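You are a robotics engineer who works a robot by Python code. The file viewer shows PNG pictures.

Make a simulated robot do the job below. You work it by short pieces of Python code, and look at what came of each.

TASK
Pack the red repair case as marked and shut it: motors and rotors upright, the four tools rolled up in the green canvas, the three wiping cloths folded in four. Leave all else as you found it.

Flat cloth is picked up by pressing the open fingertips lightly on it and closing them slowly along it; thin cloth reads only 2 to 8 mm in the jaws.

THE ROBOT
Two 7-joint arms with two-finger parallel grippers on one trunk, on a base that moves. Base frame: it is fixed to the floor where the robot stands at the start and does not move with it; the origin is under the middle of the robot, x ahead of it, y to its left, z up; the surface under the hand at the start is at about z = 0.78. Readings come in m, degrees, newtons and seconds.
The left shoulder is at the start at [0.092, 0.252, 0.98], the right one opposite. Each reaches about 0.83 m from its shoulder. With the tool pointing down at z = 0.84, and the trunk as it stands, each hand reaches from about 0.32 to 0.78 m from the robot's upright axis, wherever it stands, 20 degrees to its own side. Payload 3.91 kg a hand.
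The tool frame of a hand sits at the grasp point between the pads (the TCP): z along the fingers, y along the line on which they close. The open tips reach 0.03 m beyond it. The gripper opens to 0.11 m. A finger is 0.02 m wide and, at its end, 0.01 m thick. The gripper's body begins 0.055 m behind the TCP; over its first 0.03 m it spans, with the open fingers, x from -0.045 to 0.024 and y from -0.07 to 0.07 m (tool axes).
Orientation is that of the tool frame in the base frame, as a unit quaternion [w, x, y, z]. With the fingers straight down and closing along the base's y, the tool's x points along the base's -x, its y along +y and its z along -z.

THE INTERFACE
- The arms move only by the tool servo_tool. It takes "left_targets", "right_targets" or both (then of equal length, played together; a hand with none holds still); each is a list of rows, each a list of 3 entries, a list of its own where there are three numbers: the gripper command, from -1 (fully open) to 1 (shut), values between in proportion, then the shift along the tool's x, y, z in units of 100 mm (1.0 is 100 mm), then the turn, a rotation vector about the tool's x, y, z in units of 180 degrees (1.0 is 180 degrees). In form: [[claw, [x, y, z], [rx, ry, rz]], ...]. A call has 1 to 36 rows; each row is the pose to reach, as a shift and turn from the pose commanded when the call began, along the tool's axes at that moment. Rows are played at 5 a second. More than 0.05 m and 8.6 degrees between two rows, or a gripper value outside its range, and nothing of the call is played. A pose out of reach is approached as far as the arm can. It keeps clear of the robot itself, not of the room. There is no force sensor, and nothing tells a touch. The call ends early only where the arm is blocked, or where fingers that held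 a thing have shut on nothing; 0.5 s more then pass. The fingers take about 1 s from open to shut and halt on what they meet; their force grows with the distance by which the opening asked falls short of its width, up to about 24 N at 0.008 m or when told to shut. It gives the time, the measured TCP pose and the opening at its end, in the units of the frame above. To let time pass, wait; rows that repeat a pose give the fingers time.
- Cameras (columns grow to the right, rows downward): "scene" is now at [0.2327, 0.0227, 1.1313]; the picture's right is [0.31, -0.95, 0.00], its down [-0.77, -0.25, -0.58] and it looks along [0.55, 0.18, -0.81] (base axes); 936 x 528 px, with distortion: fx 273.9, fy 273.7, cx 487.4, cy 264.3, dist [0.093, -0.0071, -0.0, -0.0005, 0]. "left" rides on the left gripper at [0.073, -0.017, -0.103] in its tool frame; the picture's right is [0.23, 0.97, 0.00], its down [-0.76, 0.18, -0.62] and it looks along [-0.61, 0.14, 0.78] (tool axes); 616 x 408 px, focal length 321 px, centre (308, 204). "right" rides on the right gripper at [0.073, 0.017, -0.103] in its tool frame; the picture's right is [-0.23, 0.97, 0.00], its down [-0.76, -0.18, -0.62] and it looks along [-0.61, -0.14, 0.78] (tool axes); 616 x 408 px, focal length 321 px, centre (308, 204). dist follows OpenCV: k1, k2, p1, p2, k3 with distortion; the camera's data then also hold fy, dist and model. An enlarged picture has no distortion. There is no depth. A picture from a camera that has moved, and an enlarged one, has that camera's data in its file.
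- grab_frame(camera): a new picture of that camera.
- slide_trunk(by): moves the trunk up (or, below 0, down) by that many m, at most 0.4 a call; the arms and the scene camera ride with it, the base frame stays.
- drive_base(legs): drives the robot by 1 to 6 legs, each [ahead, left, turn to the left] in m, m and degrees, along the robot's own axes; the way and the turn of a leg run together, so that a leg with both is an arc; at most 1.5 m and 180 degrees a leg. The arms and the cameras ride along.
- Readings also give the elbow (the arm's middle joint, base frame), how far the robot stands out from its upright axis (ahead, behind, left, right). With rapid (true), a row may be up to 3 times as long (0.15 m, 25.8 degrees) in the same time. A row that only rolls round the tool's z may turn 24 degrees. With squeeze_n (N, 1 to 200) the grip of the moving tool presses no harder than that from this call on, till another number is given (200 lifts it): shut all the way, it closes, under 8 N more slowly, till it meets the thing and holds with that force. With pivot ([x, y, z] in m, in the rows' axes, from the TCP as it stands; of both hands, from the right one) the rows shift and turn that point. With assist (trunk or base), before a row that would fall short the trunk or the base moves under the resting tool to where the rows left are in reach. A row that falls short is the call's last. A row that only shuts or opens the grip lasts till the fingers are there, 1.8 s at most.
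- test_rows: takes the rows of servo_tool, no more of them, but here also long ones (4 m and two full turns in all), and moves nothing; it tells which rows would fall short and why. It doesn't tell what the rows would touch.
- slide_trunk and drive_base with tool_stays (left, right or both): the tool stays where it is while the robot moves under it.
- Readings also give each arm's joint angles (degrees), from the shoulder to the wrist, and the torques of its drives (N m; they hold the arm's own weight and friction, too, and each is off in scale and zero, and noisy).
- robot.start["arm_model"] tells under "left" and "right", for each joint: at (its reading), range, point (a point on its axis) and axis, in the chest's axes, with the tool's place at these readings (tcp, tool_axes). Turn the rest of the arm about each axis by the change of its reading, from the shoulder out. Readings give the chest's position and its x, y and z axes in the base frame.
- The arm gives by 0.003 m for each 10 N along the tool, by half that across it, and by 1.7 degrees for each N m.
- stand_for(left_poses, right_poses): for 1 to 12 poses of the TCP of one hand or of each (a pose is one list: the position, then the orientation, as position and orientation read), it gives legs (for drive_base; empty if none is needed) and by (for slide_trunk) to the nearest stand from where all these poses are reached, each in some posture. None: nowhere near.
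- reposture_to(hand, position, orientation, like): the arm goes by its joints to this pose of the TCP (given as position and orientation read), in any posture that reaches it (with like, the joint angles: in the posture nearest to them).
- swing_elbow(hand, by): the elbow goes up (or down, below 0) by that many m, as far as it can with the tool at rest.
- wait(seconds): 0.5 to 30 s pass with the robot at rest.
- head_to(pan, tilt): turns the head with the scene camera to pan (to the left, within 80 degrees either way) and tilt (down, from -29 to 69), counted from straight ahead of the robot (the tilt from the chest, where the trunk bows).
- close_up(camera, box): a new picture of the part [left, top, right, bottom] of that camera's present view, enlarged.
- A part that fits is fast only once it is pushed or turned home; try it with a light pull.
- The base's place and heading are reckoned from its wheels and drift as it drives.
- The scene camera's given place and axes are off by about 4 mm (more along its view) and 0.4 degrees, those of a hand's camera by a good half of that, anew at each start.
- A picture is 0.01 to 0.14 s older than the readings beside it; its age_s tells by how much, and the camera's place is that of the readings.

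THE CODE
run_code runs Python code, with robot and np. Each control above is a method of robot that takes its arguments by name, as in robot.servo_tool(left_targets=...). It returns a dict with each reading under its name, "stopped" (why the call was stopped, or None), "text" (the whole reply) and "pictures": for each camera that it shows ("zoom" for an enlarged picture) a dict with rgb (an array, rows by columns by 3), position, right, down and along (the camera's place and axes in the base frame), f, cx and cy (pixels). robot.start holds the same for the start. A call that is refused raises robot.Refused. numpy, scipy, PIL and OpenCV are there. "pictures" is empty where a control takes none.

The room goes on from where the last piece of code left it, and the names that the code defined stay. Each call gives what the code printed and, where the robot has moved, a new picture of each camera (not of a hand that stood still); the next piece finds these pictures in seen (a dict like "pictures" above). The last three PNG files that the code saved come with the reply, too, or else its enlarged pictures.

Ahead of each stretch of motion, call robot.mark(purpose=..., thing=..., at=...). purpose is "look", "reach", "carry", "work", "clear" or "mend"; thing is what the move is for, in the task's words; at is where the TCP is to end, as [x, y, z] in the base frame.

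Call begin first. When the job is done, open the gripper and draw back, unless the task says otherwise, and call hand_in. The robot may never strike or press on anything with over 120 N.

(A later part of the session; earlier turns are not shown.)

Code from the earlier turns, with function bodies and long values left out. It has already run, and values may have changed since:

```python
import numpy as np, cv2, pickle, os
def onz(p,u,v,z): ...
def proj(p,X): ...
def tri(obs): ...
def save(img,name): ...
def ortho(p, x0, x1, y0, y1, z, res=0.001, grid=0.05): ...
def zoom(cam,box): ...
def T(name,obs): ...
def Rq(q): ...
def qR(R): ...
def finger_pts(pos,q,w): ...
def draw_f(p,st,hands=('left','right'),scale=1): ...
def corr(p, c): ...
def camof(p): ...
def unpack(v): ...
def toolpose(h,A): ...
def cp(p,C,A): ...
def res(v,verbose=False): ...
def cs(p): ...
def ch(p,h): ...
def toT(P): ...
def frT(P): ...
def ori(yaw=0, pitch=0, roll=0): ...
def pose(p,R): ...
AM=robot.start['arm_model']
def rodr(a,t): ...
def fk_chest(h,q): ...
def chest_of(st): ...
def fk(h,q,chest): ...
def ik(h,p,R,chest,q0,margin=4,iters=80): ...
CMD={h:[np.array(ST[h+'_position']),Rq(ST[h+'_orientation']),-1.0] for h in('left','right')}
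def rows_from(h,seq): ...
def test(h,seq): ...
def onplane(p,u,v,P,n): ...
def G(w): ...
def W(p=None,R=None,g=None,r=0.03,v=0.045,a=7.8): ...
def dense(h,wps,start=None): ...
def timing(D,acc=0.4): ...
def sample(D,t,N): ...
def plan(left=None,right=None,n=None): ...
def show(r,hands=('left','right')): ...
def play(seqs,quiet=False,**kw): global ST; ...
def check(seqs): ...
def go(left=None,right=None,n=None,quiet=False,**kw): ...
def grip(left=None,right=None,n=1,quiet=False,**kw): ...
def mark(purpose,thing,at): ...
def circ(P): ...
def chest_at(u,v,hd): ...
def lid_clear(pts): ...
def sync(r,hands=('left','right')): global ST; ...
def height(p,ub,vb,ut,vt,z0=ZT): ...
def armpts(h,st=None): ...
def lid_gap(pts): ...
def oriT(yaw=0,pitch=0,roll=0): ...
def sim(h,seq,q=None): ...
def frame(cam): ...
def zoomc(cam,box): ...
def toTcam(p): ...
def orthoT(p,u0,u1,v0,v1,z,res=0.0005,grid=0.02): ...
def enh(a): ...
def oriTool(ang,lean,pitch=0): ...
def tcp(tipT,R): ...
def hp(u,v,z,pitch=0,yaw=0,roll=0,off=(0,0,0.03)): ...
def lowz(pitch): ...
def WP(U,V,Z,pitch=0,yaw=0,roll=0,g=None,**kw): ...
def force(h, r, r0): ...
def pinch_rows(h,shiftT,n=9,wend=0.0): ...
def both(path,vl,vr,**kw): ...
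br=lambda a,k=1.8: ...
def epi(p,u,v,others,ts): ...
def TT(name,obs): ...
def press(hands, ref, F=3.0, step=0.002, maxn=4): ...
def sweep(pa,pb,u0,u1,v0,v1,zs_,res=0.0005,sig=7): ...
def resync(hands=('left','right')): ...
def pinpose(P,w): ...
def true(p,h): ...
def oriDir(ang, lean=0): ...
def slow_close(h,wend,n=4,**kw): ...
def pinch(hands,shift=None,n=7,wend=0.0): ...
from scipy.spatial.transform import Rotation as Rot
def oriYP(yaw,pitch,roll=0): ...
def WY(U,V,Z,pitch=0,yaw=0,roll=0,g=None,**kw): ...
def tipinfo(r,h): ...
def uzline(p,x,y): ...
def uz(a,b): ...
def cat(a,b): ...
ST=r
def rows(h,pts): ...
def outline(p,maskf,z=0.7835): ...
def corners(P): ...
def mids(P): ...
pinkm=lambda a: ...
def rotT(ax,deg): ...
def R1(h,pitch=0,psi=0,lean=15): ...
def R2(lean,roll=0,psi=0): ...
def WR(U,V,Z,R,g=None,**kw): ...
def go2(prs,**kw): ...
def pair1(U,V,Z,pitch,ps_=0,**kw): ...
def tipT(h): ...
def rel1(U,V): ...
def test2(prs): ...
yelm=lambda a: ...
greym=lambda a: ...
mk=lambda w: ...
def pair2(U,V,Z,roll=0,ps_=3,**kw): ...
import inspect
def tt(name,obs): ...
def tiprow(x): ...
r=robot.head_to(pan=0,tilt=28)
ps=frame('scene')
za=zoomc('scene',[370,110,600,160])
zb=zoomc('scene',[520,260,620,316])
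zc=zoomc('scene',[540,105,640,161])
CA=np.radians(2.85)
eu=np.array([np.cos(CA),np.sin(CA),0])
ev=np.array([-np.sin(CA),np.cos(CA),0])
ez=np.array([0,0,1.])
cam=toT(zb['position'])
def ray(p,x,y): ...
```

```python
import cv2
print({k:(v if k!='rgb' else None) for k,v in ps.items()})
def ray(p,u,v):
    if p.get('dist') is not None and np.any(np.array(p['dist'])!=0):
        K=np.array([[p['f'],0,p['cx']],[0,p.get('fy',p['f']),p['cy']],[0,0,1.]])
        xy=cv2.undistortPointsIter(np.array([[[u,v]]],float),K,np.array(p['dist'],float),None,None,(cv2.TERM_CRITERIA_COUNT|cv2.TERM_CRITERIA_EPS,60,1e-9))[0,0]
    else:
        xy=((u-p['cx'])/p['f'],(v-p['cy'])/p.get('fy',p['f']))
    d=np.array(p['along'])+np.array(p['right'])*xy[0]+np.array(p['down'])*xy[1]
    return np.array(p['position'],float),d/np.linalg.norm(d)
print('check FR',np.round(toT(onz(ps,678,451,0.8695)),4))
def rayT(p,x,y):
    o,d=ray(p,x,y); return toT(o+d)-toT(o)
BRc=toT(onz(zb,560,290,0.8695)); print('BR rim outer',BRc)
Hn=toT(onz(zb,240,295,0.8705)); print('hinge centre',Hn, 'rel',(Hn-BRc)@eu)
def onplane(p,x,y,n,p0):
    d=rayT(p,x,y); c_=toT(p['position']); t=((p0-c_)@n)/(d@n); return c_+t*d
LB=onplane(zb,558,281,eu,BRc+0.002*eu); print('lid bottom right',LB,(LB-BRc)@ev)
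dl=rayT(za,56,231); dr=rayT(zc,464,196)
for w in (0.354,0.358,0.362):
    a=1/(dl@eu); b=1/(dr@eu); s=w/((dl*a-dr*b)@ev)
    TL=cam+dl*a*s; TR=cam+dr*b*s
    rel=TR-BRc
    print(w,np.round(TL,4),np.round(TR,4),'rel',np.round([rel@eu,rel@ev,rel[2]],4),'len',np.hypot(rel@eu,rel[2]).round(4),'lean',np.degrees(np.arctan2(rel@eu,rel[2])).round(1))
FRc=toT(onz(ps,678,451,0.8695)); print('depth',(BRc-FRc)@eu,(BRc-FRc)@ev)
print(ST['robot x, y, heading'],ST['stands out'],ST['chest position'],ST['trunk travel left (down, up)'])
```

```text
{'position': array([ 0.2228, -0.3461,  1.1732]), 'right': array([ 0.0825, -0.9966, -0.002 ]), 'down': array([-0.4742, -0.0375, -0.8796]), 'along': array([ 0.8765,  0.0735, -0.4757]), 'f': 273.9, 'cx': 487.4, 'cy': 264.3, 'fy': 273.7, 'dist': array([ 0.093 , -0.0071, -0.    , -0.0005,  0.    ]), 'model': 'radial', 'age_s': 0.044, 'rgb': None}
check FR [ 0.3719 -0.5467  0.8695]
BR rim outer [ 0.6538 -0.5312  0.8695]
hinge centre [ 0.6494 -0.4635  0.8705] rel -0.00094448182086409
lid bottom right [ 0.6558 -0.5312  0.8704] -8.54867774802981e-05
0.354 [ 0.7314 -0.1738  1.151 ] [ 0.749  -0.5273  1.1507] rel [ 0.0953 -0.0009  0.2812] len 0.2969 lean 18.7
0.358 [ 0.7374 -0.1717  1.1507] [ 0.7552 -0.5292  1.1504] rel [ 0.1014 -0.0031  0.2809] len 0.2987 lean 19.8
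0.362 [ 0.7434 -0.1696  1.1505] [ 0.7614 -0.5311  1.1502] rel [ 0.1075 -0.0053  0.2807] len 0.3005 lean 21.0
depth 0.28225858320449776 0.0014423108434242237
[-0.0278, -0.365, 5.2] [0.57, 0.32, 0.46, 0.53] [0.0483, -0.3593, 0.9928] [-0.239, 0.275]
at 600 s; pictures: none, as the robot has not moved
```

```python
H0=BRc+np.array([0,0,0.0015])
def lidframe(phi):
    f=np.radians(phi); return -eu*np.cos(f)+ez*np.sin(f), eu*np.sin(f)+ez*np.cos(f)
RTB=Rot.from_euler('z',np.degrees(np.arctan2(*(frT(np.array([1.,0,0]))-frT(np.zeros(3)))[[1,0]])),degrees=True)
print(RTB.as_euler('zyx',degrees=True))
def lidpose(phi,r,depth,alpha=0,beta=0,sgn=1,off=0.002):
    er,en=lidframe(phi)
    tip=H0+er*r+en*off+ev*depth
    a=np.radians(alpha); b=np.radians(beta)
    z0=ev*np.cos(a)-er*np.sin(a)
    z=z0*np.cos(b)+en*np.sin(b); y=(en*np.cos(b)-z0*np.sin(b))*sgn
    x=np.cross(y,z)
    return tip,RTB*Rot.from_matrix(np.c_[x,y,z])
# check against oriT convention
print(np.round(oriT(0,0,0).as_matrix(),3))
w_=WR(0.5,-0.5,0.9,oriT(0,0,0)); print(w_, frT(np.array([0.5,-0.5,0.93])))
ch=chest_of(ST); q0=np.array(ST['right_joint angles'])
print([j['range'] for j in AM['right']['joints']] if 'joints' in AM['right'] else AM['right'])
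print(ik('right',np.array(ST['right_position']),CMD['right'][1],ch,q0))
```

```text
[ 3.74  0.   -0.  ]
[[-0.998 -0.065  0.   ]
 [-0.065  0.998  0.   ]
 [-0.     0.    -1.   ]]
{'p': array([ 0.5315, -0.4663,  0.93  ]), 'R': Rotation.from_matrix(array([[-0.9979, -0.0652,  0.    ],
                            [-0.0652,  0.9979,  0.    ],
                            [-0.    ,  0.    , -1.    ]])), 'g': None, 'r': 0.03, 'v': 0.045, 'a': 7.8} [ 0.5315 -0.4663  0.93  ]
{'at': [155.19, 41.57, -82.31, 118.0, -58.32, 102.53, -98.75], 'range': [[-66.0, 170.0], [-23.0, 147.0], [-147.0, 147.0], [2.0, 144.0], [-164.0, 164.0], [-115.0, 115.0], [-172.0, 172.0]], 'point': [[0.02, -0.182, 0.0], [0.02, -0.252, 0.0], [0.0513, -0.3182, 0.0678], [0.1291, -0.4506, 0.2456], [0.1386, -0.3627, 0.2981], [0.1363, -0.1609, 0.352], [0.1693, -0.1612, 0.308]], 'axis': [[0.0, -1.0, 0.0], [0.9077, 0.0, -0.4197], [0.314, -0.6635, 0.6791], [-0.9368, -0.1001, 0.3354], [-0.0109, 0.9661, 0.2578], [-0.7896, 0.1498, -0.595], [0.6012, -0.0046, -0.7991]], 'slides': [False, False, False, False, False, False, False], 'tcp': [0.2505, -0.1618, 0.2001], 'tool_axes': [[-0.7991, -0.0024, -0.6012], [0.0008, 1.0, -0.0051], [0.6012, -0.0046, -0.7991]]}
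(array([152.999 ,  43.7467, -87.6632,  97.4959, -67.7704, 107.0588, -71.1159]), 1.2993177766320084e-06, array([[ 0.0806, -0.5391,  0.9808],
       [ 0.0869, -0.6088,  0.9808],
       [ 0.1575, -0.6717,  1.0127],
       [ 0.3384, -0.7955,  1.0973],
       [ 0.4046, -0.7277,  1.1373],
       [ 0.4961, -0.5505,  1.1994],
       [ 0.4961, -0.5503,  1.1444]]))
at 600 s; pictures: none, as the robot has not moved
```

```python
RNG=np.array(AM['right']['range'])
def runpath(poses,shift,q):
    out=[]
    for tip,Rm in poses:
        w_=WR(*(tip-shift),Rm)
        q,e,pts=ik('right',w_['p'],w_['R'],ch,q)
        out.append((q,e,pts))
    return out
def slerp_poses(a,b,n):
    from scipy.spatial.transform import Slerp
    s=Slerp([0,1],Rot.concatenate([a[1],b[1]]))
    return [(a[0]+(b[0]-a[0])*t,s(t)) for t in np.linspace(0,1,n+1)[1:]]
cur=(tipT('right'),CMD['right'][1])
for sgn in (1,-1):
  for du_ in (0,0.06,0.12):
    for r_,al in ((0.265,0),(0.265,-20),(0.22,0),(0.22,-20),(0.18,0),(0.18,-20)):
        sh=np.array([du_,0,0])
        pre=lidpose(108,r_,-0.04,al,0,sgn)
        path=slerp_poses((cur[0]+sh,cur[1]),pre,14)+[lidpose(p_,r_,0.018,al,0,sgn) for p_ in np.linspace(108,3,22)]
        o=runpath(path,sh,q0.copy())
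        E=np.array([x[1] for x in o]); Q=np.array([x[0] for x in o])
        marg=np.minimum(Q-RNG[:,0],RNG[:,1]-Q)[13:].min(0)
        print(sgn,du_,r_,al,'err',E[:14].max().round(4),E[14:].max().round(4),'marg',marg.round(0),'q start',Q[14].round(0),'end',Q[-1].round(0))
```

```text
1 0 0.265 0 err 0.0741 0.0627 marg [ 10.  44.  24.  19. 134.  21.   4.] q start [ 144.   21. -122.   24.   30.   83.  -67.] end [  61.   66.  -29.  117.  -25.   56. -168.]
1 0 0.265 -20 err 0.0487 0.0373 marg [ 30.  42.  39.  16. 129.  25.   4.] q start [ 136.   20. -107.   23.   35.   80.  -71.] end [  79.   56.  -42.  101.  -24.   79. -168.]
1 0 0.22 0 err 0.0646 0.0517 marg [ 14.  43.  23.  18. 132.  21.   4.] q start [ 140.   20. -122.   21.   30.   89.  -70.] end [  73.   62.  -39.  107.  -26.   59. -168.]
1 0 0.22 -20 err 0.0368 0.0247 marg [ 32.  41.  36.  13. 126.  24.   4.] q start [ 133.   20. -110.   21.   38.   84.  -74.] end [  85.   50.  -45.   90.  -26.   84. -168.]
1 0 0.18 0 err 0.0483 0.0359 marg [ 21.  40.  26.   9. 135.  17.   4.] q start [ 138.   21. -121.   24.   29.   88.  -73.] end [  81.   57.  -44.   98.  -27.   62. -168.]
1 0 0.18 -20 err 0.0267 0.0162 marg [ 50.  40. 101.  16. 124.  20.  13.] q start [119.  18. -46.  21. -23.  84. -66.] end [  82.   36.  -28.   79.  -40.   95. -159.]
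1 0.06 0.265 0 err 0.0319 0.3029 marg [ 26.  36.  33.   4. 141.   4.   4.] q start [ 144.   22. -114.   23.   22.   90.  -64.] end [ 112.   14.  -66.    6.  -23.  111. -168.]
1 0.06 0.265 -20 err 0.0096 0.0001 marg [ 39.  44.  82.   9. 140.  22.   4.] q start [126.  26. -64.  34.  -6.  76. -61.] end [  66.   62.  -33.  115.  -24.   74. -168.]
1 0.06 0.22 0 err 0.0157 0.0015 marg [ 22.  40.  38.   9. 137.  17.   4.] q start [ 137.   17. -108.   11.   18.   98.  -65.] end [  56.   67.  -24.  120.  -27.   55. -168.]
1 0.06 0.22 -20 err 0.0001 0.0 marg [ 49.  54.  86.  34. 138.  34.   6.] q start [119.  31. -61.  46.  -6.  71. -64.] end [  73.   56.  -37.  105.  -26.   79. -166.]
1 0.06 0.18 0 err 0.0011 0.0002 marg [ 39.  45.  78.   9. 138.  12.   4.] q start [126.  28. -68.  35. -19.  86. -60.] end [  68.   63.  -35.  111.  -26.   57. -168.]
1 0.06 0.18 -20 err 0.0 0.0003 marg [ 54.  58.  84.  42. 137.  33.   5.] q start [114.  35. -63.  53.  -3.  69. -68.] end [  80.   51.  -41.   95.  -27.   82. -167.]
1 0.12 0.265 0 err 0.0 0.0318 marg [  4.  43.   7.   4. 143.  25.   4.] q start [132.  34. -69.  49. -17.  80. -51.] end [ 166.  104. -140.  140.  -21.   50. -168.]
1 0.12 0.265 -20 err 0.0 0.0001 marg [ 49.  64.  83.  17. 139.  44.   4.] q start [120.  41. -64.  66.  -2.  60. -61.] end [  47.   66.  -17.  127.  -25.   71. -168.]
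1 0.12 0.22 0 err 0.0 0.0003 marg [ 42.  61.  76.  12. 137.  31.   4.] q start [128.  40. -71.  59. -15.  74. -54.] end [  32.   69.   -4.  131.  -27.   52. -168.]
1 0.12 0.22 -20 err 0.0 0.0003 marg [ 54.  67.  82.  26. 140.  42.   4.] q start [115.  44. -65.  72.   1.  58. -66.] end [  62.   63.  -30.  118.  -24.   73. -168.]
1 0.12 0.18 0 err 0.0 0.0001 marg [ 46.  67.  75.  20. 137.  35.   4.] q start [123.  44. -72.  66. -13.  71. -58.] end [  49.   67.  -19.  124.  -27.   54. -168.]
1 0.12 0.18 -20 err 0.0 0.0003 marg [ 59.  70.  81.  34. 139.  39.   4.] q start [111.  47. -66.  76.   3.  58. -71.] end [  71.   59.  -37.  109.  -25.   76. -168.]
-1 0 0.265 0 err 0.1854 0.2794 marg [ 4. 48.  5. 28.  4. 35.  4.] q start [ 103.   25.  -19.   63.  -79.   67. -168.] end [ 166.   67. -142.  116. -160.  -51. -168.]
-1 0 0.265 -20 err 0.2161 0.3511 marg [25. 45. 24. 39.  4. 36.  4.] q start [  86.   22.  -10.   70.  -81.   54. -168.] end [ 143.   58. -123.   98. -160.  -79. -168.]
-1 0 0.22 0 err 0.1775 0.29 marg [ 9. 41. 10. 37.  4. 34.  4.] q start [  94.   18.   -2.   67.  -92.   78. -168.] end [ 159.   62. -137.  107. -160.  -55. -168.]
-1 0 0.22 -20 err 0.1942 0.3651 marg [31. 49. 29. 37.  4. 29.  4.] q start [  80.   26.  -11.   76.  -80.   51. -168.] end [ 135.   51. -118.   83. -160.  -86. -168.]
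-1 0 0.18 0 err 0.1825 0.3643 marg [14. 50. 14. 41.  4. 30.  4.] q start [  90.   27.  -15.   72.  -79.   69. -168.] end [ 150.   57. -130.   95. -160.  -61. -168.]
-1 0 0.18 -20 err 0.1847 0.3483 marg [36. 49. 33. 29.  4. 20.  4.] q start [  75.   29.  -12.   81.  -80.   47. -168.] end [ 129.   42. -114.   66. -160.  -95. -168.]
-1 0.06 0.265 0 err 0.1552 0.263 marg [ 4. 19.  4.  4. 71.  4.  4.] q start [  97.   10.    8.   67.  -93.   91. -168.] end [166.  -4. 143. 132.  69. 111. -94.]
-1 0.06 0.265 -20 err 0.164 0.2571 marg [12. 40. 12. 15.  4. 44.  4.] q start [  83.   17.   -4.   78.  -81.   63. -168.] end [ 157.   66. -135.  114. -160.  -70. -168.]
-1 0.06 0.22 0 err 0.2323 0.3367 marg [ 4. 16.  4.  4. 62.  4.  4.] q start [  94.   -0.   20.   71. -102.  104. -168.] end [166.  -7. 143. 125.  75. 111. -84.]
-1 0.06 0.22 -20 err 0.1713 0.2861 marg [24. 38. 21. 24.  4. 39.  4.] q start [  75.   15.   -1.   83.  -81.   66. -168.] end [ 146.   60. -126.  102. -160.  -76. -168.]
-1 0.06 0.18 0 err 0.1722 0.2693 marg [ 6. 36.  5. 15.  4. 25.  4.] q start [  83.   13.    0.   75.  -80.   90. -168.] end [ 164.   64. -142.  112. -160.  -52. -168.]
-1 0.06 0.18 -20 err 0.1856 0.3293 marg [31. 20. 27. 13.  4. 28.  4.] q start [  71.   -2.   17.   86.  -96.   86. -168.] end [ 138.   54. -120.   90. -160.  -82. -168.]
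-1 0.12 0.265 0 err 0.1167 0.2317 marg [ 4. 14.  4.  4. 64.  4.  4.] q start [  98.   -5.   24.   73. -100.  111. -168.] end [ 165.   -2.  143.  140.   62.  111. -104.]
-1 0.12 0.265 -20 err 0.1591 0.216 marg [ 4.  4.  4.  4. 65.  4.  4.] q start [  85.   -8.   22.   86.  -99.   94. -168.] end [ 165.   -8.  143.  132.   52.  111. -104.]
-1 0.12 0.22 0 err 0.1268 0.2614 marg [ 4. 19.  4.  4. 71.  4.  4.] q start [  87.    6.    7.   78.  -81.   99. -168.] end [166.  -4. 143. 134.  67. 111. -96.]
-1 0.12 0.22 -20 err 0.158 0.2447 marg [ 4.  4.  4.  4. 66.  4.  4.] q start [  80.  -13.   25.   90.  -98.  100. -168.] end [165.  -9. 143. 126.  58. 111. -97.]
-1 0.12 0.18 0 err 0.1173 0.3107 marg [ 4. 17.  4.  4. 70.  4.  4.] q start [  86.   -4.   21.   83.  -94.  111. -168.] end [166.  -6. 143. 128.  73. 111. -89.]
-1 0.12 0.18 -20 err 0.1457 0.2765 marg [ 4.  4.  4.  4. 75.  4.  4.] q start [  69.    4.    7.   94.  -81.   81. -168.] end [165. -11. 143. 119.  63. 111. -90.]
at 600 s; pictures: none, as the robot has not moved
```

```python
def lidpath(al0,al1,be0,be1,lag,r0_=0.268,sgn=1,n=22,phi0=108,phi1=6):
    P_=[]
    for p_ in np.linspace(phi0,phi1,n):
        t=(108-p_)/102
        tip,_=lidpose(p_,r0_,0.018)
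        _,Rm=lidpose(p_+lag*t,r0_,0.018,al0+(al1-al0)*t,be0+(be1-be0)*t,sgn)
        P_.append((tip,Rm))
    return P_
for du_ in (0.07,0.09,0.11):
  for al0,al1,be0,be1,lag in ((-20,-5,0,-10,5),(-20,-5,5,0,5),(-20,-10,5,-10,8),(-15,0,5,-12,6)):
    sh=np.array([du_,0,0])
    P_=lidpath(al0,al1,be0,be1,lag)
    pre=(P_[0][0]-ev*0.05,P_[0][1])
    endp=[(lidpose(3.5,0.297,0.018)[0],P_[-1][1]),(lidpose(-1,0.297,0.018)[0],P_[-1][1])]
    path=slerp_poses((cur[0]+sh,cur[1]),pre,14)+P_+endp
    o=runpath(path,sh,q0.copy())
    E=np.array([x[1] for x in o]); Q=np.array([x[0] for x in o])
    marg=np.minimum(Q-RNG[:,0],RNG[:,1]-Q)[13:].min(0)
    print(du_,(al0,al1,be0,be1,lag),'err',E[:14].max().round(4),E[14:].max().round(4),'marg',marg.round(0),'start',Q[14].round(0),'end',Q[-1].round(0),'elbow',np.round(toT(o[-1][2][3])+sh,2))
```

```text
0.07 (-20, -5, 0, -10, 5) err 0.0002 0.0002 marg [ 44.  51.  87.  11. 142.  33.   4.] start [124.  28. -60.  41.  -9.  72. -59.] end [  44.   83.  -20.  132.  -22.   54. -168.] elbow [ 0.16 -0.94  0.93]
0.07 (-20, -5, 5, 0, 5) err 0.0 0.0003 marg [ 46.  56.  85.  12. 141.  44.   4.] start [123.  33. -62.  51.  -9.  63. -58.] end [  27.   71.   -5.  131.  -23.   57. -168.] elbow [ 0.14 -0.93  0.87]
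0.07 (-20, -10, 5, -10, 8) err 0.0 0.0001 marg [ 46.  56.  85.  14. 142.  44.   5.] start [123.  33. -62.  51.  -9.  63. -58.] end [  62.   81.  -38.  129.  -20.   59. -167.] elbow [ 0.18 -0.94  0.93]
0.07 (-15, 0, 5, -12, 6) err 0.0001 0.0002 marg [ 42.  55.  84.   8. 142.  38.   4.] start [126.  32. -63.  46. -13.  68. -55.] end [  18.   86.    6.  136.  -22.   48. -166.] elbow [ 0.15 -0.94  0.95]
0.09 (-20, -5, 0, -10, 5) err 0.0 0.0003 marg [ 47.  57.  85.   7. 142.  40.   4.] start [122.  34. -62.  52.  -6.  67. -60.] end [  17.   83.    6.  136.  -22.   53. -168.] elbow [ 0.16 -0.94  0.93]
0.09 (-20, -5, 5, 0, 5) err 0.0 0.0002 marg [ 47.  61.  84.   8. 140.  49.   4.] start [122.  38. -63.  60.  -7.  58. -58.] end [  17.   71.    4.  134.  -24.   57. -168.] elbow [ 0.14 -0.93  0.87]
0.09 (-20, -10, 5, -10, 8) err 0.0 0.0003 marg [ 47.  61.  84.  11. 144.  49.   4.] start [122.  38. -63.  60.  -7.  58. -58.] end [  48.   83.  -25.  132.  -20.   58. -168.] elbow [ 0.18 -0.94  0.93]
0.09 (-15, 0, 5, -12, 6) err 0.0 0.0003 marg [ 20.  53.  19.   4. 143.  44.   4.] start [125.  37. -65.  56. -11.  63. -55.] end [ 150.   94. -128.  139.  -21.   47. -168.] elbow [ 0.15 -0.95  0.96]
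0.11 (-20, -5, 0, -10, 5) err 0.0 0.001 marg [ 48.  58.  84.   4. 131.  45.   4.] start [121.  39. -63.  61.  -3.  62. -60.] end [  12.   72.   16.  139.  -33.   58. -157.] elbow [ 0.15 -0.93  0.88]
0.11 (-20, -5, 5, 0, 5) err 0.0 0.0003 marg [ 49.  59.  83.   5. 139.  53.   4.] start [121.  42. -64.  68.  -5.  54. -58.] end [   8.   69.   12.  137.  -25.   57. -168.] elbow [ 0.14 -0.93  0.87]
0.11 (-20, -10, 5, -10, 8) err 0.0 0.0001 marg [ 49.  62.  83.   7. 143.  53.   4.] start [121.  42. -64.  68.  -5.  54. -58.] end [  22.   83.   -1.  136.  -21.   57. -168.] elbow [ 0.18 -0.94  0.93]
0.11 (-15, 0, 5, -12, 6) err 0.0 0.0134 marg [  9.  49.   9.   4. 141.  48.   4.] start [124.  41. -65.  64.  -9.  59. -55.] end [ 161.   98. -138.  140.  -23.   50. -166.] elbow [ 0.16 -0.95  0.95]
at 600 s; pictures: none, as the robot has not moved
```

```python
def lidW(P_,sh=np.zeros(3),g=None,**kw):
    return [WR(*(t_-sh),R_,g=g,**kw) for t_,R_ in P_]
for du_,args in ((0.07,(-20,-8,5,-8,10)),(0.07,(-20,-8,5,-8,16)),(0.06,(-20,-8,8,-8,12))):
    sh=np.array([du_,0,0])
    P_=lidpath(*args,n=10)
    pre=(P_[0][0]-ev*0.05,P_[0][1])
    endp=[(lidpose(3.5,0.297,0.018)[0],P_[-1][1]),(lidpose(-1,0.297,0.018)[0],P_[-1][1])]
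    Rw=lidW([pre]+P_+endp,sh,g=G(0.014))
    s_=plan(None,Rw)
    print(du_,args,len(s_['right']),check(s_)[:500])
```

```text
0.07 (-20, -8, 5, -8, 10) 32 every row is in reach
0.07 (-20, -8, 5, -8, 16) 31 every row is in reach
0.06 (-20, -8, 8, -8, 12) 32 every row is in reach
at 600 s; pictures: scene
```

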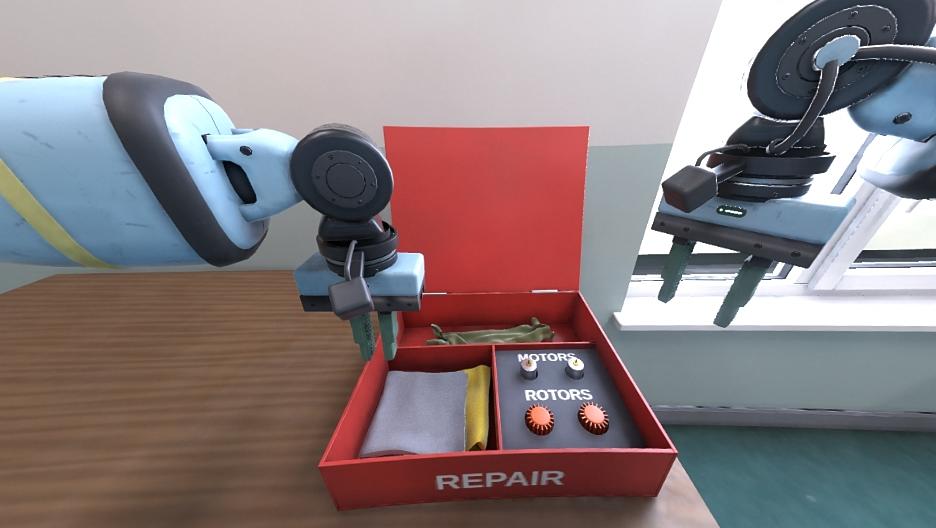

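```python
mark('reach','lid of the red repair case',[0.735,-0.60,1.12])
r=robot.drive_base(legs=[[0.07,0,0]])
sync(r); resync()
print(r['stopped'],r['robot x, y, heading'],tipT('left'),tipT('right'))
ps=frame('scene')
zb=zoomc('scene',[540,275,640,331]); za=zoomc('scene',[350,100,620,160])
save(za['rgb'],'z1.png'); save(zb['rgb'],'z2.png')
print(np.round(proj(ps,frT(BRc)),1),np.round(proj(ps,frT(FRc)),1))
```

```text
None [0.0403, -0.359, 5.1] [ 0.5192 -0.2245  0.9098] [ 0.529  -0.5784  0.979 ]
[[592.3 313.6]] [[742.4 556.8]]
at 601 s; pictures: scene, right, left, z1.png, z2.png
```

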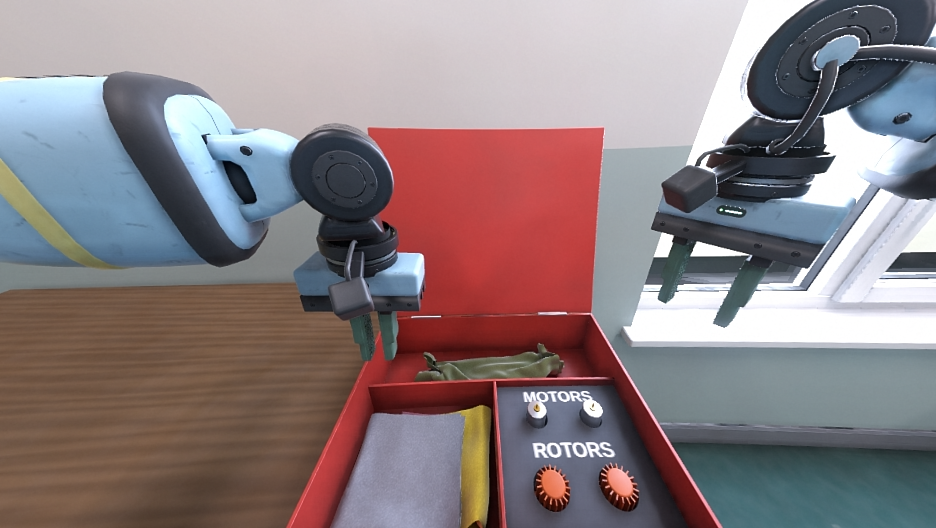

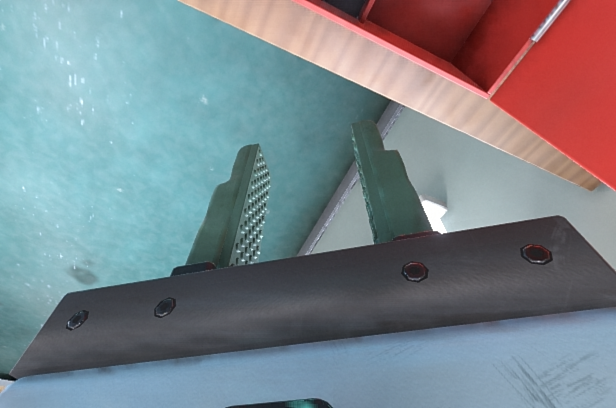

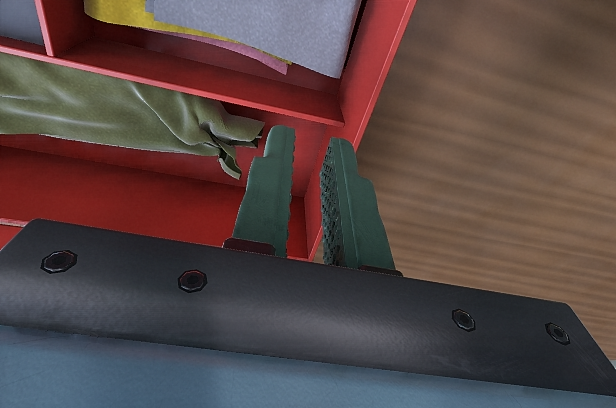

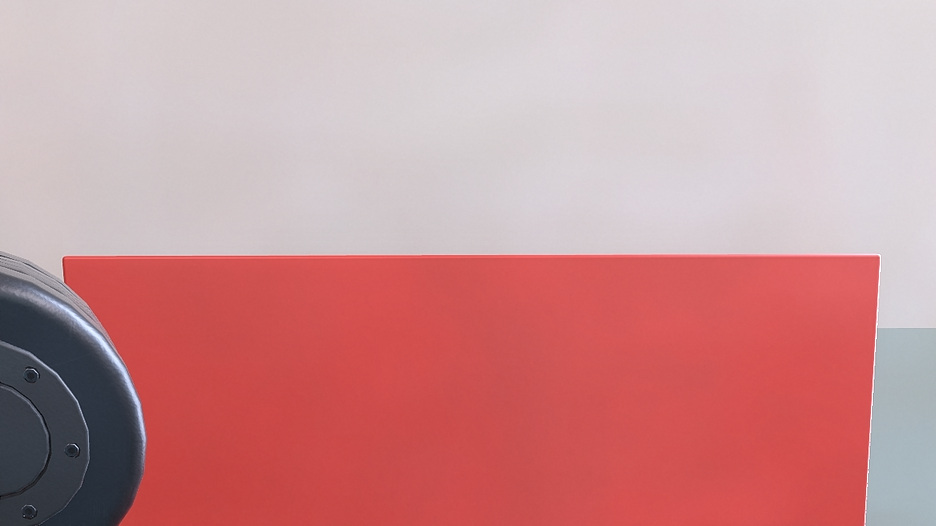

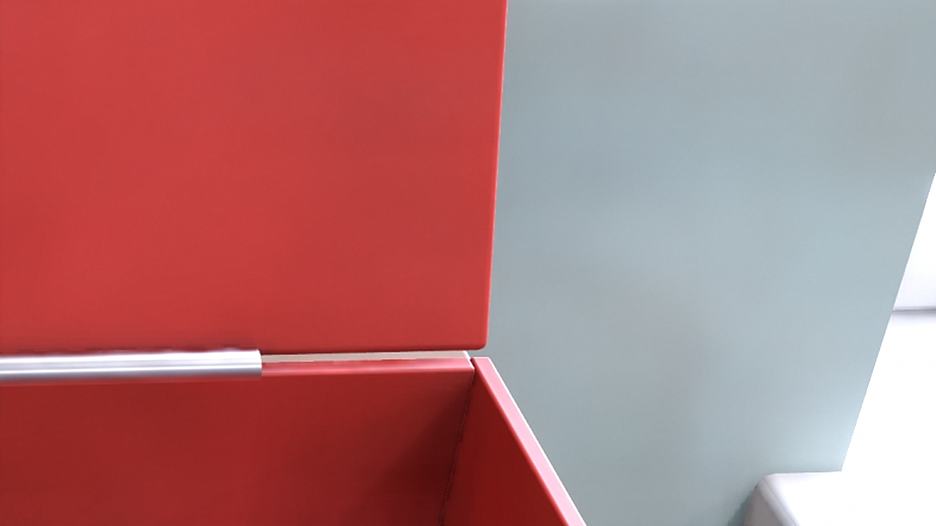

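```python
pr=frame('right'); prt=true(pr,'right')
print('BR scene',np.round(toT(onz(zb,490,357,0.8695)),4),'right cam',np.round(toT(onz(prt,489,99,0.8695)),4))
tt('BR',[(zb,490,357),(prt,489,99)])
cam=toT(za['position'])
dl=rayT(za,64,258); dr=rayT(za,880,256)
for w in (0.352,0.354):
    a=1/(dl@eu); b=1/(dr@eu); s=w/((dl*a-dr*b)@ev)
    TL=cam+dl*a*s; TR=cam+dr*b*s; rel=TR-BRc
    print(w,np.round(TR,4),'rel',np.round([rel@eu,rel@ev,rel[2]],4),'len',np.hypot(rel@eu,rel[2]).round(4),'lean',np.degrees(np.arctan2(rel@eu,rel[2])).round(1))
print('table back right corner',np.round(toT(onz(prt,597,189,0.7825)),3))
ch=chest_of(ST); q0=np.array(ST['right_joint angles'])
P_=lidpath(-20,-8,5,-8,10,n=10)
pre=(P_[0][0]-ev*0.055,P_[0][1])
Rw=lidW([pre],g=G(0.045),v=0.07)
L=[WP(0.50,-0.16,0.945,0,2,0,g=G(0.03),v=0.05),WP(0.47,-0.02,0.96,0,0,0,g=G(0.04),v=0.06)]
s_=plan(L,Rw); print(check(s_),len(s_['right']))
q=q0.copy()
for row in s_['right']:
    q,e,pts=ik('right',row[0],row[1],ch,q)
    tip=toT(row[0]+row[1].apply([0,0,0.03])); camp=toT(row[0]+row[1].apply([0.073,0.017,-0.103]))
    print(np.round(tip,3),np.round(camp,3),np.round(toT(pts[5]),3),q.round(0),round(e,4))
```

```text
BR scene [ 0.6546 -0.5306  0.8695] right cam [ 0.6581 -0.5297  0.8695]
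BR [ 0.658  -0.5308  0.868 ] [0.0014 0.0014]
0.352 [ 0.7468 -0.5255  1.1505] rel [0.0932 0.001  0.281 ] len 0.296 lean 18.3
0.354 [ 0.7495 -0.5265  1.1503] rel [ 0.0958 -0.0001  0.2808] len 0.2967 lean 18.8
table back right corner [ 0.925 -0.559  0.782]
every row is in reach 18
[ 0.533 -0.578  0.982] [ 0.502 -0.515  1.117] [ 0.537 -0.586  1.201] [153.  44. -87.  96. -67. 107. -71.] 0.0001
[ 0.543 -0.576  0.987] [ 0.519 -0.523  1.128] [ 0.554 -0.601  1.205] [152.  44. -87.  91. -64. 106. -72.] 0.0
[ 0.555 -0.574  0.995] [ 0.542 -0.536  1.142] [ 0.576 -0.623  1.208] [150.  43. -85.  85. -61. 105. -73.] 0.0
[ 0.568 -0.571  1.003] [ 0.564 -0.549  1.154] [ 0.597 -0.645  1.208] [149.  43. -84.  79. -57. 104. -73.] 0.0
[ 0.58  -0.569  1.011] [ 0.585 -0.564  1.164] [ 0.615 -0.667  1.205] [147.  42. -83.  73. -53. 104. -73.] 0.0
[ 0.592 -0.567  1.02 ] [ 0.605 -0.579  1.171] [ 0.632 -0.687  1.2  ] [145.  41. -82.  68. -49. 103. -73.] 0.0
[ 0.604 -0.565  1.028] [ 0.624 -0.595  1.177] [ 0.646 -0.706  1.191] [144.  41. -80.  63. -45. 102. -72.] 0.0
[ 0.615 -0.563  1.037] [ 0.642 -0.61   1.18 ] [ 0.658 -0.724  1.181] [142.  40. -79.  58. -41. 101. -71.] 0.0
[ 0.628 -0.561  1.046] [ 0.658 -0.625  1.181] [ 0.669 -0.739  1.169] [140.  39. -77.  54. -37. 100. -70.] 0.0
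[ 0.64  -0.56   1.056] [ 0.674 -0.64   1.181] [ 0.678 -0.752  1.155] [138.  39. -76.  50. -33.  98. -69.] 0.0
[ 0.653 -0.559  1.065] [ 0.689 -0.655  1.179] [ 0.685 -0.763  1.141] [136.  38. -74.  48. -29.  96. -67.] 0.0
[ 0.666 -0.559  1.075] [ 0.702 -0.668  1.175] [ 0.691 -0.771  1.126] [134.  37. -72.  45. -25.  93. -65.] 0.0
[ 0.68  -0.559  1.085] [ 0.715 -0.68   1.17 ] [ 0.696 -0.777  1.111] [132.  37. -70.  44. -21.  90. -63.] 0.0
[ 0.694 -0.56   1.095] [ 0.728 -0.691  1.164] [ 0.7   -0.78   1.096] [130.  37. -68.  43. -18.  86. -61.] 0.0
[ 0.709 -0.561  1.105] [ 0.739 -0.701  1.158] [ 0.703 -0.779  1.082] [128.  36. -66.  42. -14.  82. -60.] 0.0
[ 0.725 -0.562  1.116] [ 0.75  -0.708  1.151] [ 0.706 -0.777  1.07 ] [126.  36. -64.  42. -11.  77. -58.] 0.0
[ 0.736 -0.563  1.122] [ 0.757 -0.713  1.147] [ 0.708 -0.773  1.062] [125.  35. -63.  42.  -9.  74. -58.] 0.0
[ 0.74  -0.564  1.125] [ 0.76  -0.714  1.145] [ 0.709 -0.772  1.06 ] [125.  35. -62.  42.  -8.  72. -57.] 0.0001
at 601 s; pictures: scene
```

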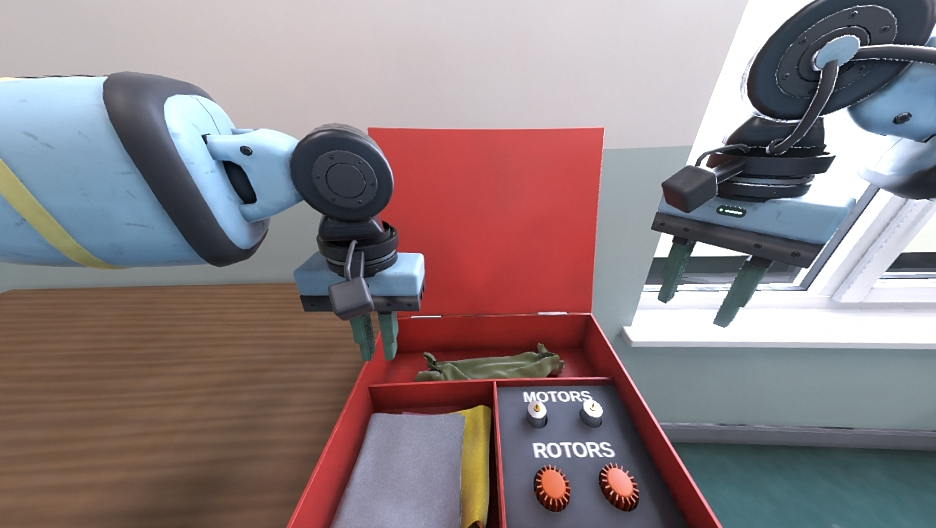

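```python
r=go(L,Rw)
pr=frame('right'); ps=frame('scene')
za=zoomc('scene',[560,100,700,179])
save(br(pr['rgb'],0.8),'r.png'); save(za['rgb'],'z1.png')
```

```text
t 605.4 stopped: None
left pos [0.4695 0.0103 0.9902] T [ 0.4692 -0.0203  0.9902] err mm [-0.8 -0.4  0.2] deg [ 0.1 -0.2  0. ] w 0.041 q [159.2, 61.7, -95.0, 108.1, 112.3, -107.3, 47.8] elbow [0.2409, 0.1911, 1.078]
right pos [ 0.7729 -0.5433  1.1169] T [ 0.7358 -0.5926  1.1169] err mm [-0.1 -0.3  0.5] deg [-0.1 -0.2  0.2] w 0.0441 q [124.6, 34.2, -60.9, 41.3, -9.4, 73.1, -57.0] elbow [0.4603, -0.741, 0.9841]
at 605 s; pictures: scene, right, left, r.png, z1.png
```

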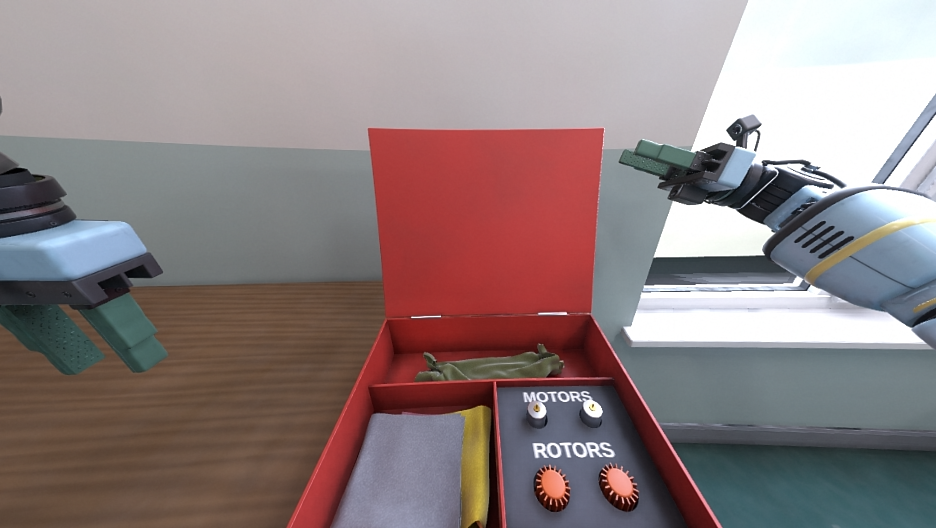

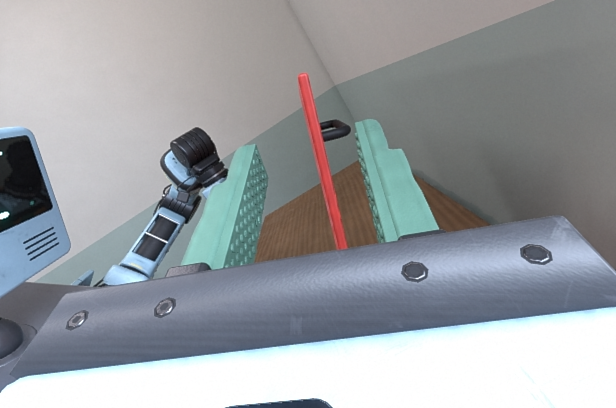

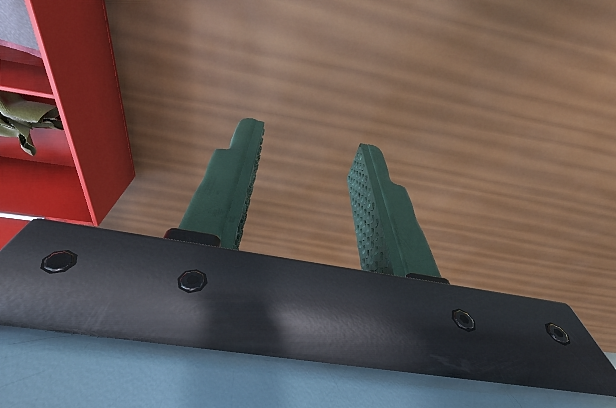

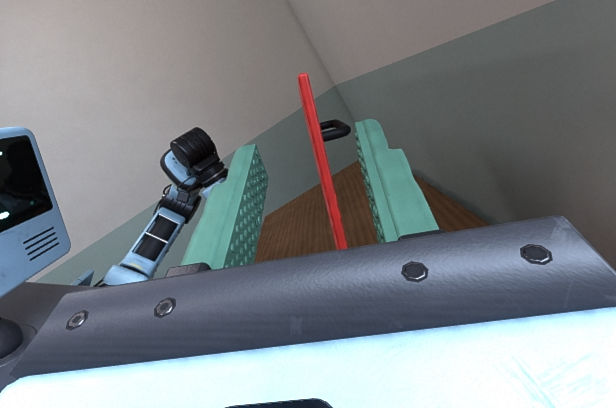

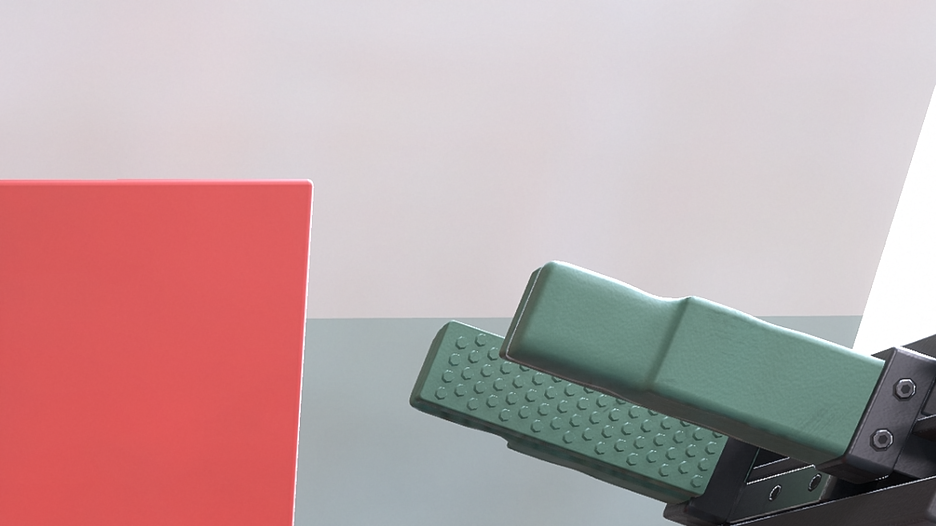

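```python
zr=zoomc('right',[240,50,420,260]); zrt=true(zr,'right'); prt=true(pr,'right')
save(zr['rgb'],'z1.png')
tt('lid top right corner (inner face)',[(za,312,182),(prt,299,75)])
for nm_,x,y in [('top inner',299,75),('top outer',309,73),('low inner',336,249),('low outer',347,249)]:
    p_=onplane(prt,x,y,ev,BRc); rel=p_-H0
    print(nm_,np.round(p_,4),'r',np.hypot(rel@eu,rel[2]).round(4),'phi',(90+np.degrees(np.arctan2(rel@eu,rel[2]))).round(2))
```

```text
lid top right corner (inner face) [ 0.7522 -0.5276  1.1542] [0.0038 0.0038]
top inner [ 0.7522 -0.5263  1.1582] r 0.3036 phi 108.94
top outer [ 0.7573 -0.5261  1.1562] r 0.3034 phi 109.98
low inner [ 0.7171 -0.5281  1.0577] r 0.1972 phi 108.77
low outer [ 0.7231 -0.5278  1.054 ] r 0.1958 phi 110.78
at 605 s; pictures: z1.png
```

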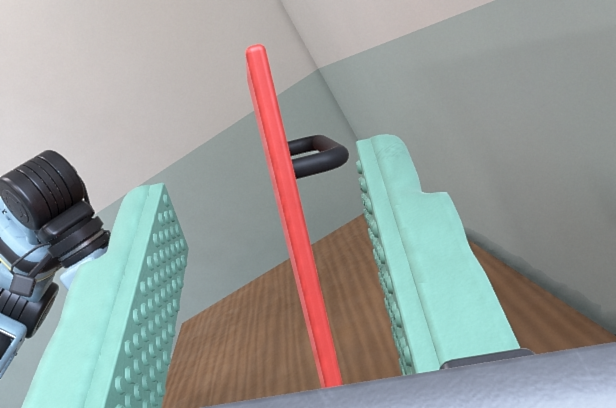

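```python
H0=np.array([0.657,-0.5305,0.871])
def lidp(phi,r_=0.268,depth=0.018):
    t=np.clip((108.5-phi)/102,0,1)
    tip,_=lidpose(phi,r_,depth)
    _,Rm=lidpose(phi+10*t,r_,depth,-20+12*t,5-13*t,1)
    return tip,Rm
t_,R_=lidp(108.5,0.268,0.002); t2,R2_=lidp(108.5,0.270,0.020)
Rw=[WR(*t_,R_,g=G(0.032),v=0.03,r=0.005),WR(*t2,R2_,g=G(0.016),v=0.015)]
r=go(None,Rw)
zr=zoomc('right',[240,50,420,260]); save(zr['rgb'],'z1.png')
za=zoomc('scene',[560,100,700,179]); save(za['rgb'],'z2.png')
```

```text
t 606.5 stopped: None
right pos [ 0.7726 -0.4848  1.118 ] T [ 0.7393 -0.5342  1.118 ] err mm [0.2 0.4 0.5] deg [-0.1 -0.1  0.2] w 0.0158 q [123.5, 31.3, -60.7, 47.3, -10.7, 64.8, -56.9] elbow [0.4669, -0.7262, 0.9779]
at 607 s; pictures: scene, right, z1.png, z2.png
```

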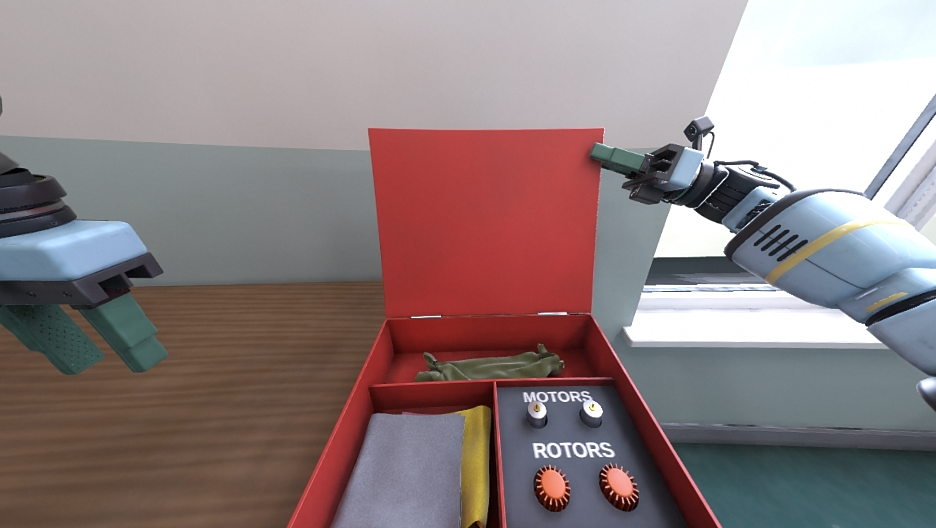

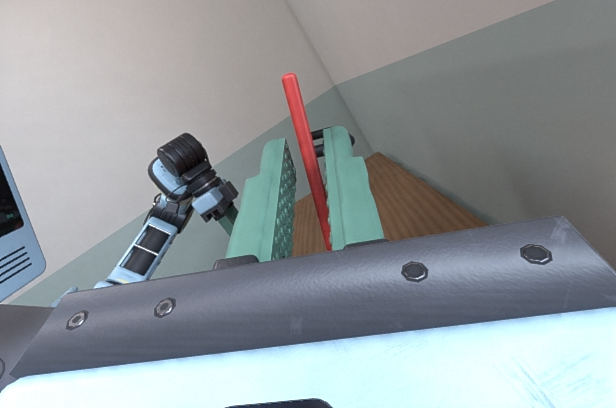

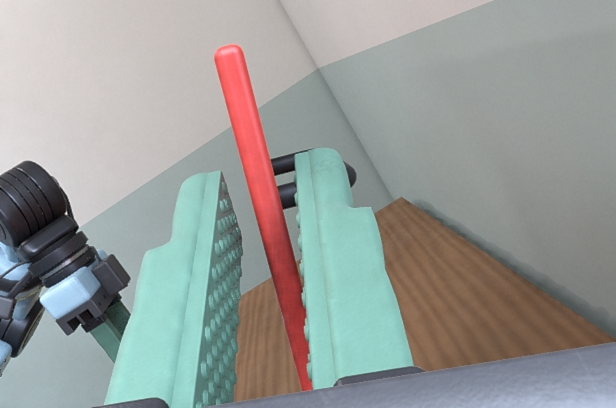

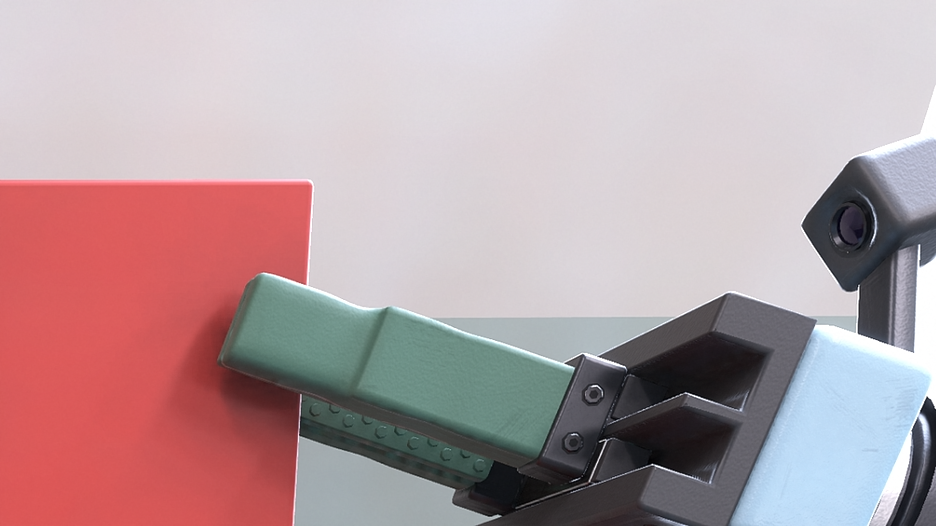

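```python
mark('work','lid of the red repair case',[0.39,-0.555,0.905])
Rw=[]
for p_ in list(np.arange(102,7,-6.0))+[7.5]:
    t_,R_=lidp(p_,0.270,0.020)
    Rw.append(WR(*t_,R_,g=G(0.016),v=0.024 if p_>25 else 0.016,r=0.008,a=6.5))
s_=plan(None,Rw); print(check(s_),len(s_['right']))
r=go(None,Rw)
r=robot.head_to(pan=-8,tilt=60); sync(r)
pr=frame('right'); ps=frame('scene')
save(br(pr['rgb'],0.75),'r.png')
```

```text
every row is in reach 23
t 611.6 stopped: None
right pos [ 0.4309 -0.5258  0.9107] T [ 0.3957 -0.5528  0.9107] err mm [ 0.1  0.2 -0.2] deg [ 0.  -0.1 -0.3] w 0.016 q [70.7, 77.0, -38.4, 125.1, -18.8, 59.3, -156.2] elbow [0.256, -0.9151, 0.917]
at 613 s; pictures: scene, right, r.png
```

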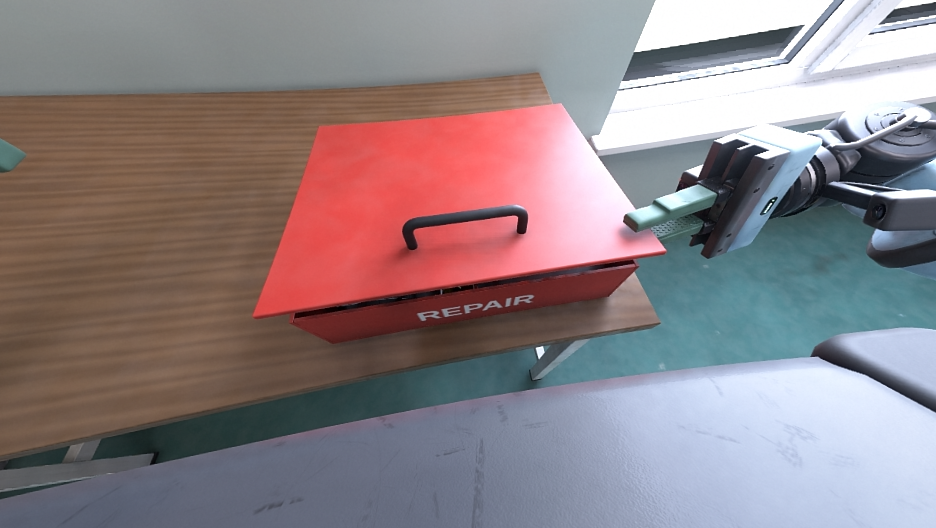

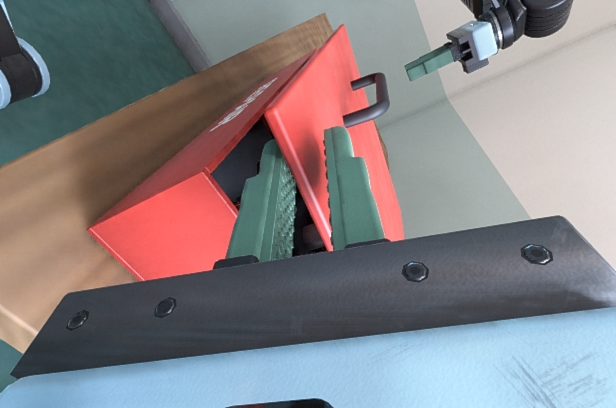

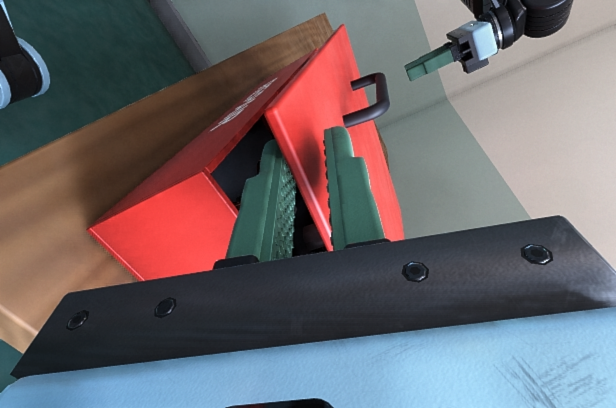

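```python
prt=true(pr,'right')
zr=zoomc('right',[180,80,360,200]); zrt=true(zr,'right')
za=zoomc('scene',[590,190,730,280])
save(zr['rgb'],'z1.png'); save(za['rgb'],'z2.png')
for nm_,o in [('lid FR',[(ps,666,253),(prt,266,112)]),('case FR',[(ps,638,264),(prt,204,170)]),('lid FL',[(ps,253,317),(prt,344,25)]),('case FL',[(ps,292,322),(prt,309,55)])]:
    tt(nm_,o)
print(tipT('right'))
```

```text
lid FR [ 0.3622 -0.5478  0.9079] [0.0001 0.0001]
case FR [ 0.372  -0.5457  0.8687] [0.001 0.001]
lid FL [ 0.3399 -0.1987  0.9151] [0.001 0.001]
case FL [ 0.3517 -0.1913  0.8586] [0.0041 0.0041]
[ 0.3888 -0.5236  0.9081]
at 613 s; pictures: z1.png, z2.png
```

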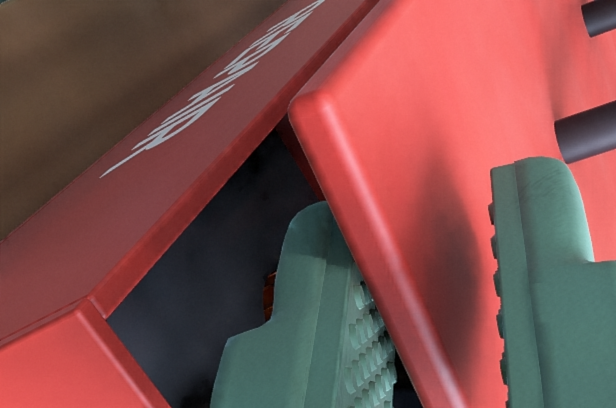

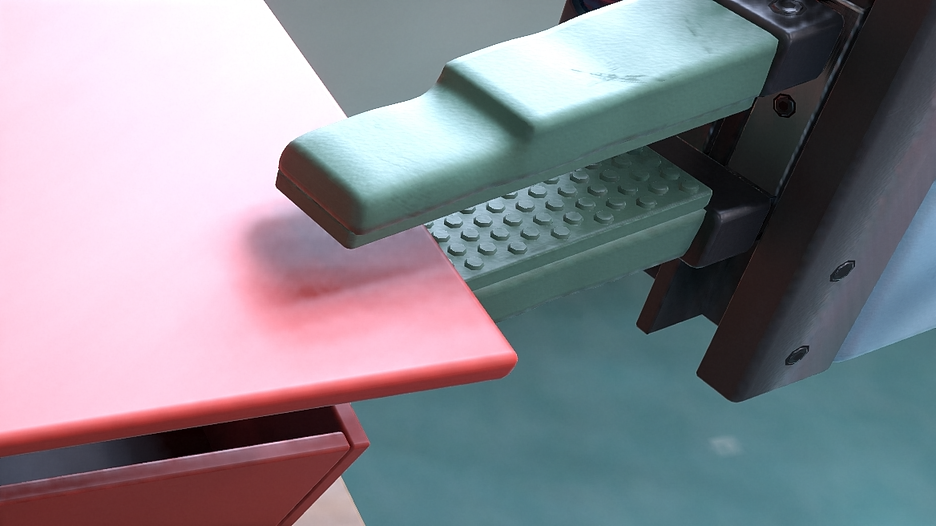

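```python
Fc=toT(onz(zrt,84,300,0.8695)); print('case FR by hand cam',np.round(Fc,4))
Fc2=toT(onz(za,370,443,0.8695)); print('by scene',np.round(Fc2,4))
F0=np.array([0.372,-0.5457,0.0])
_,Rend=lidpose(15,0.29,0.02,-3,-8,1)
def endp(back,z,depth=0.021): return F0-eu*back+ev*depth+ez*z
Rw=[WR(*endp(0.0112,0.8985),Rend,g=G(0.016),v=0.01)]
s_=plan(None,Rw+[WR(*endp(0.0112,0.875),Rend,g=G(0.016),v=0.01),WR(*endp(0.012,0.875,-0.03),Rend,g=G(0.03))]); print(check(s_))
```

```text
case FR by hand cam [ 0.3703 -0.5466  0.8695]
by scene [ 0.3702 -0.5458  0.8695]
every row is in reach
at 613 s; pictures: scene
```

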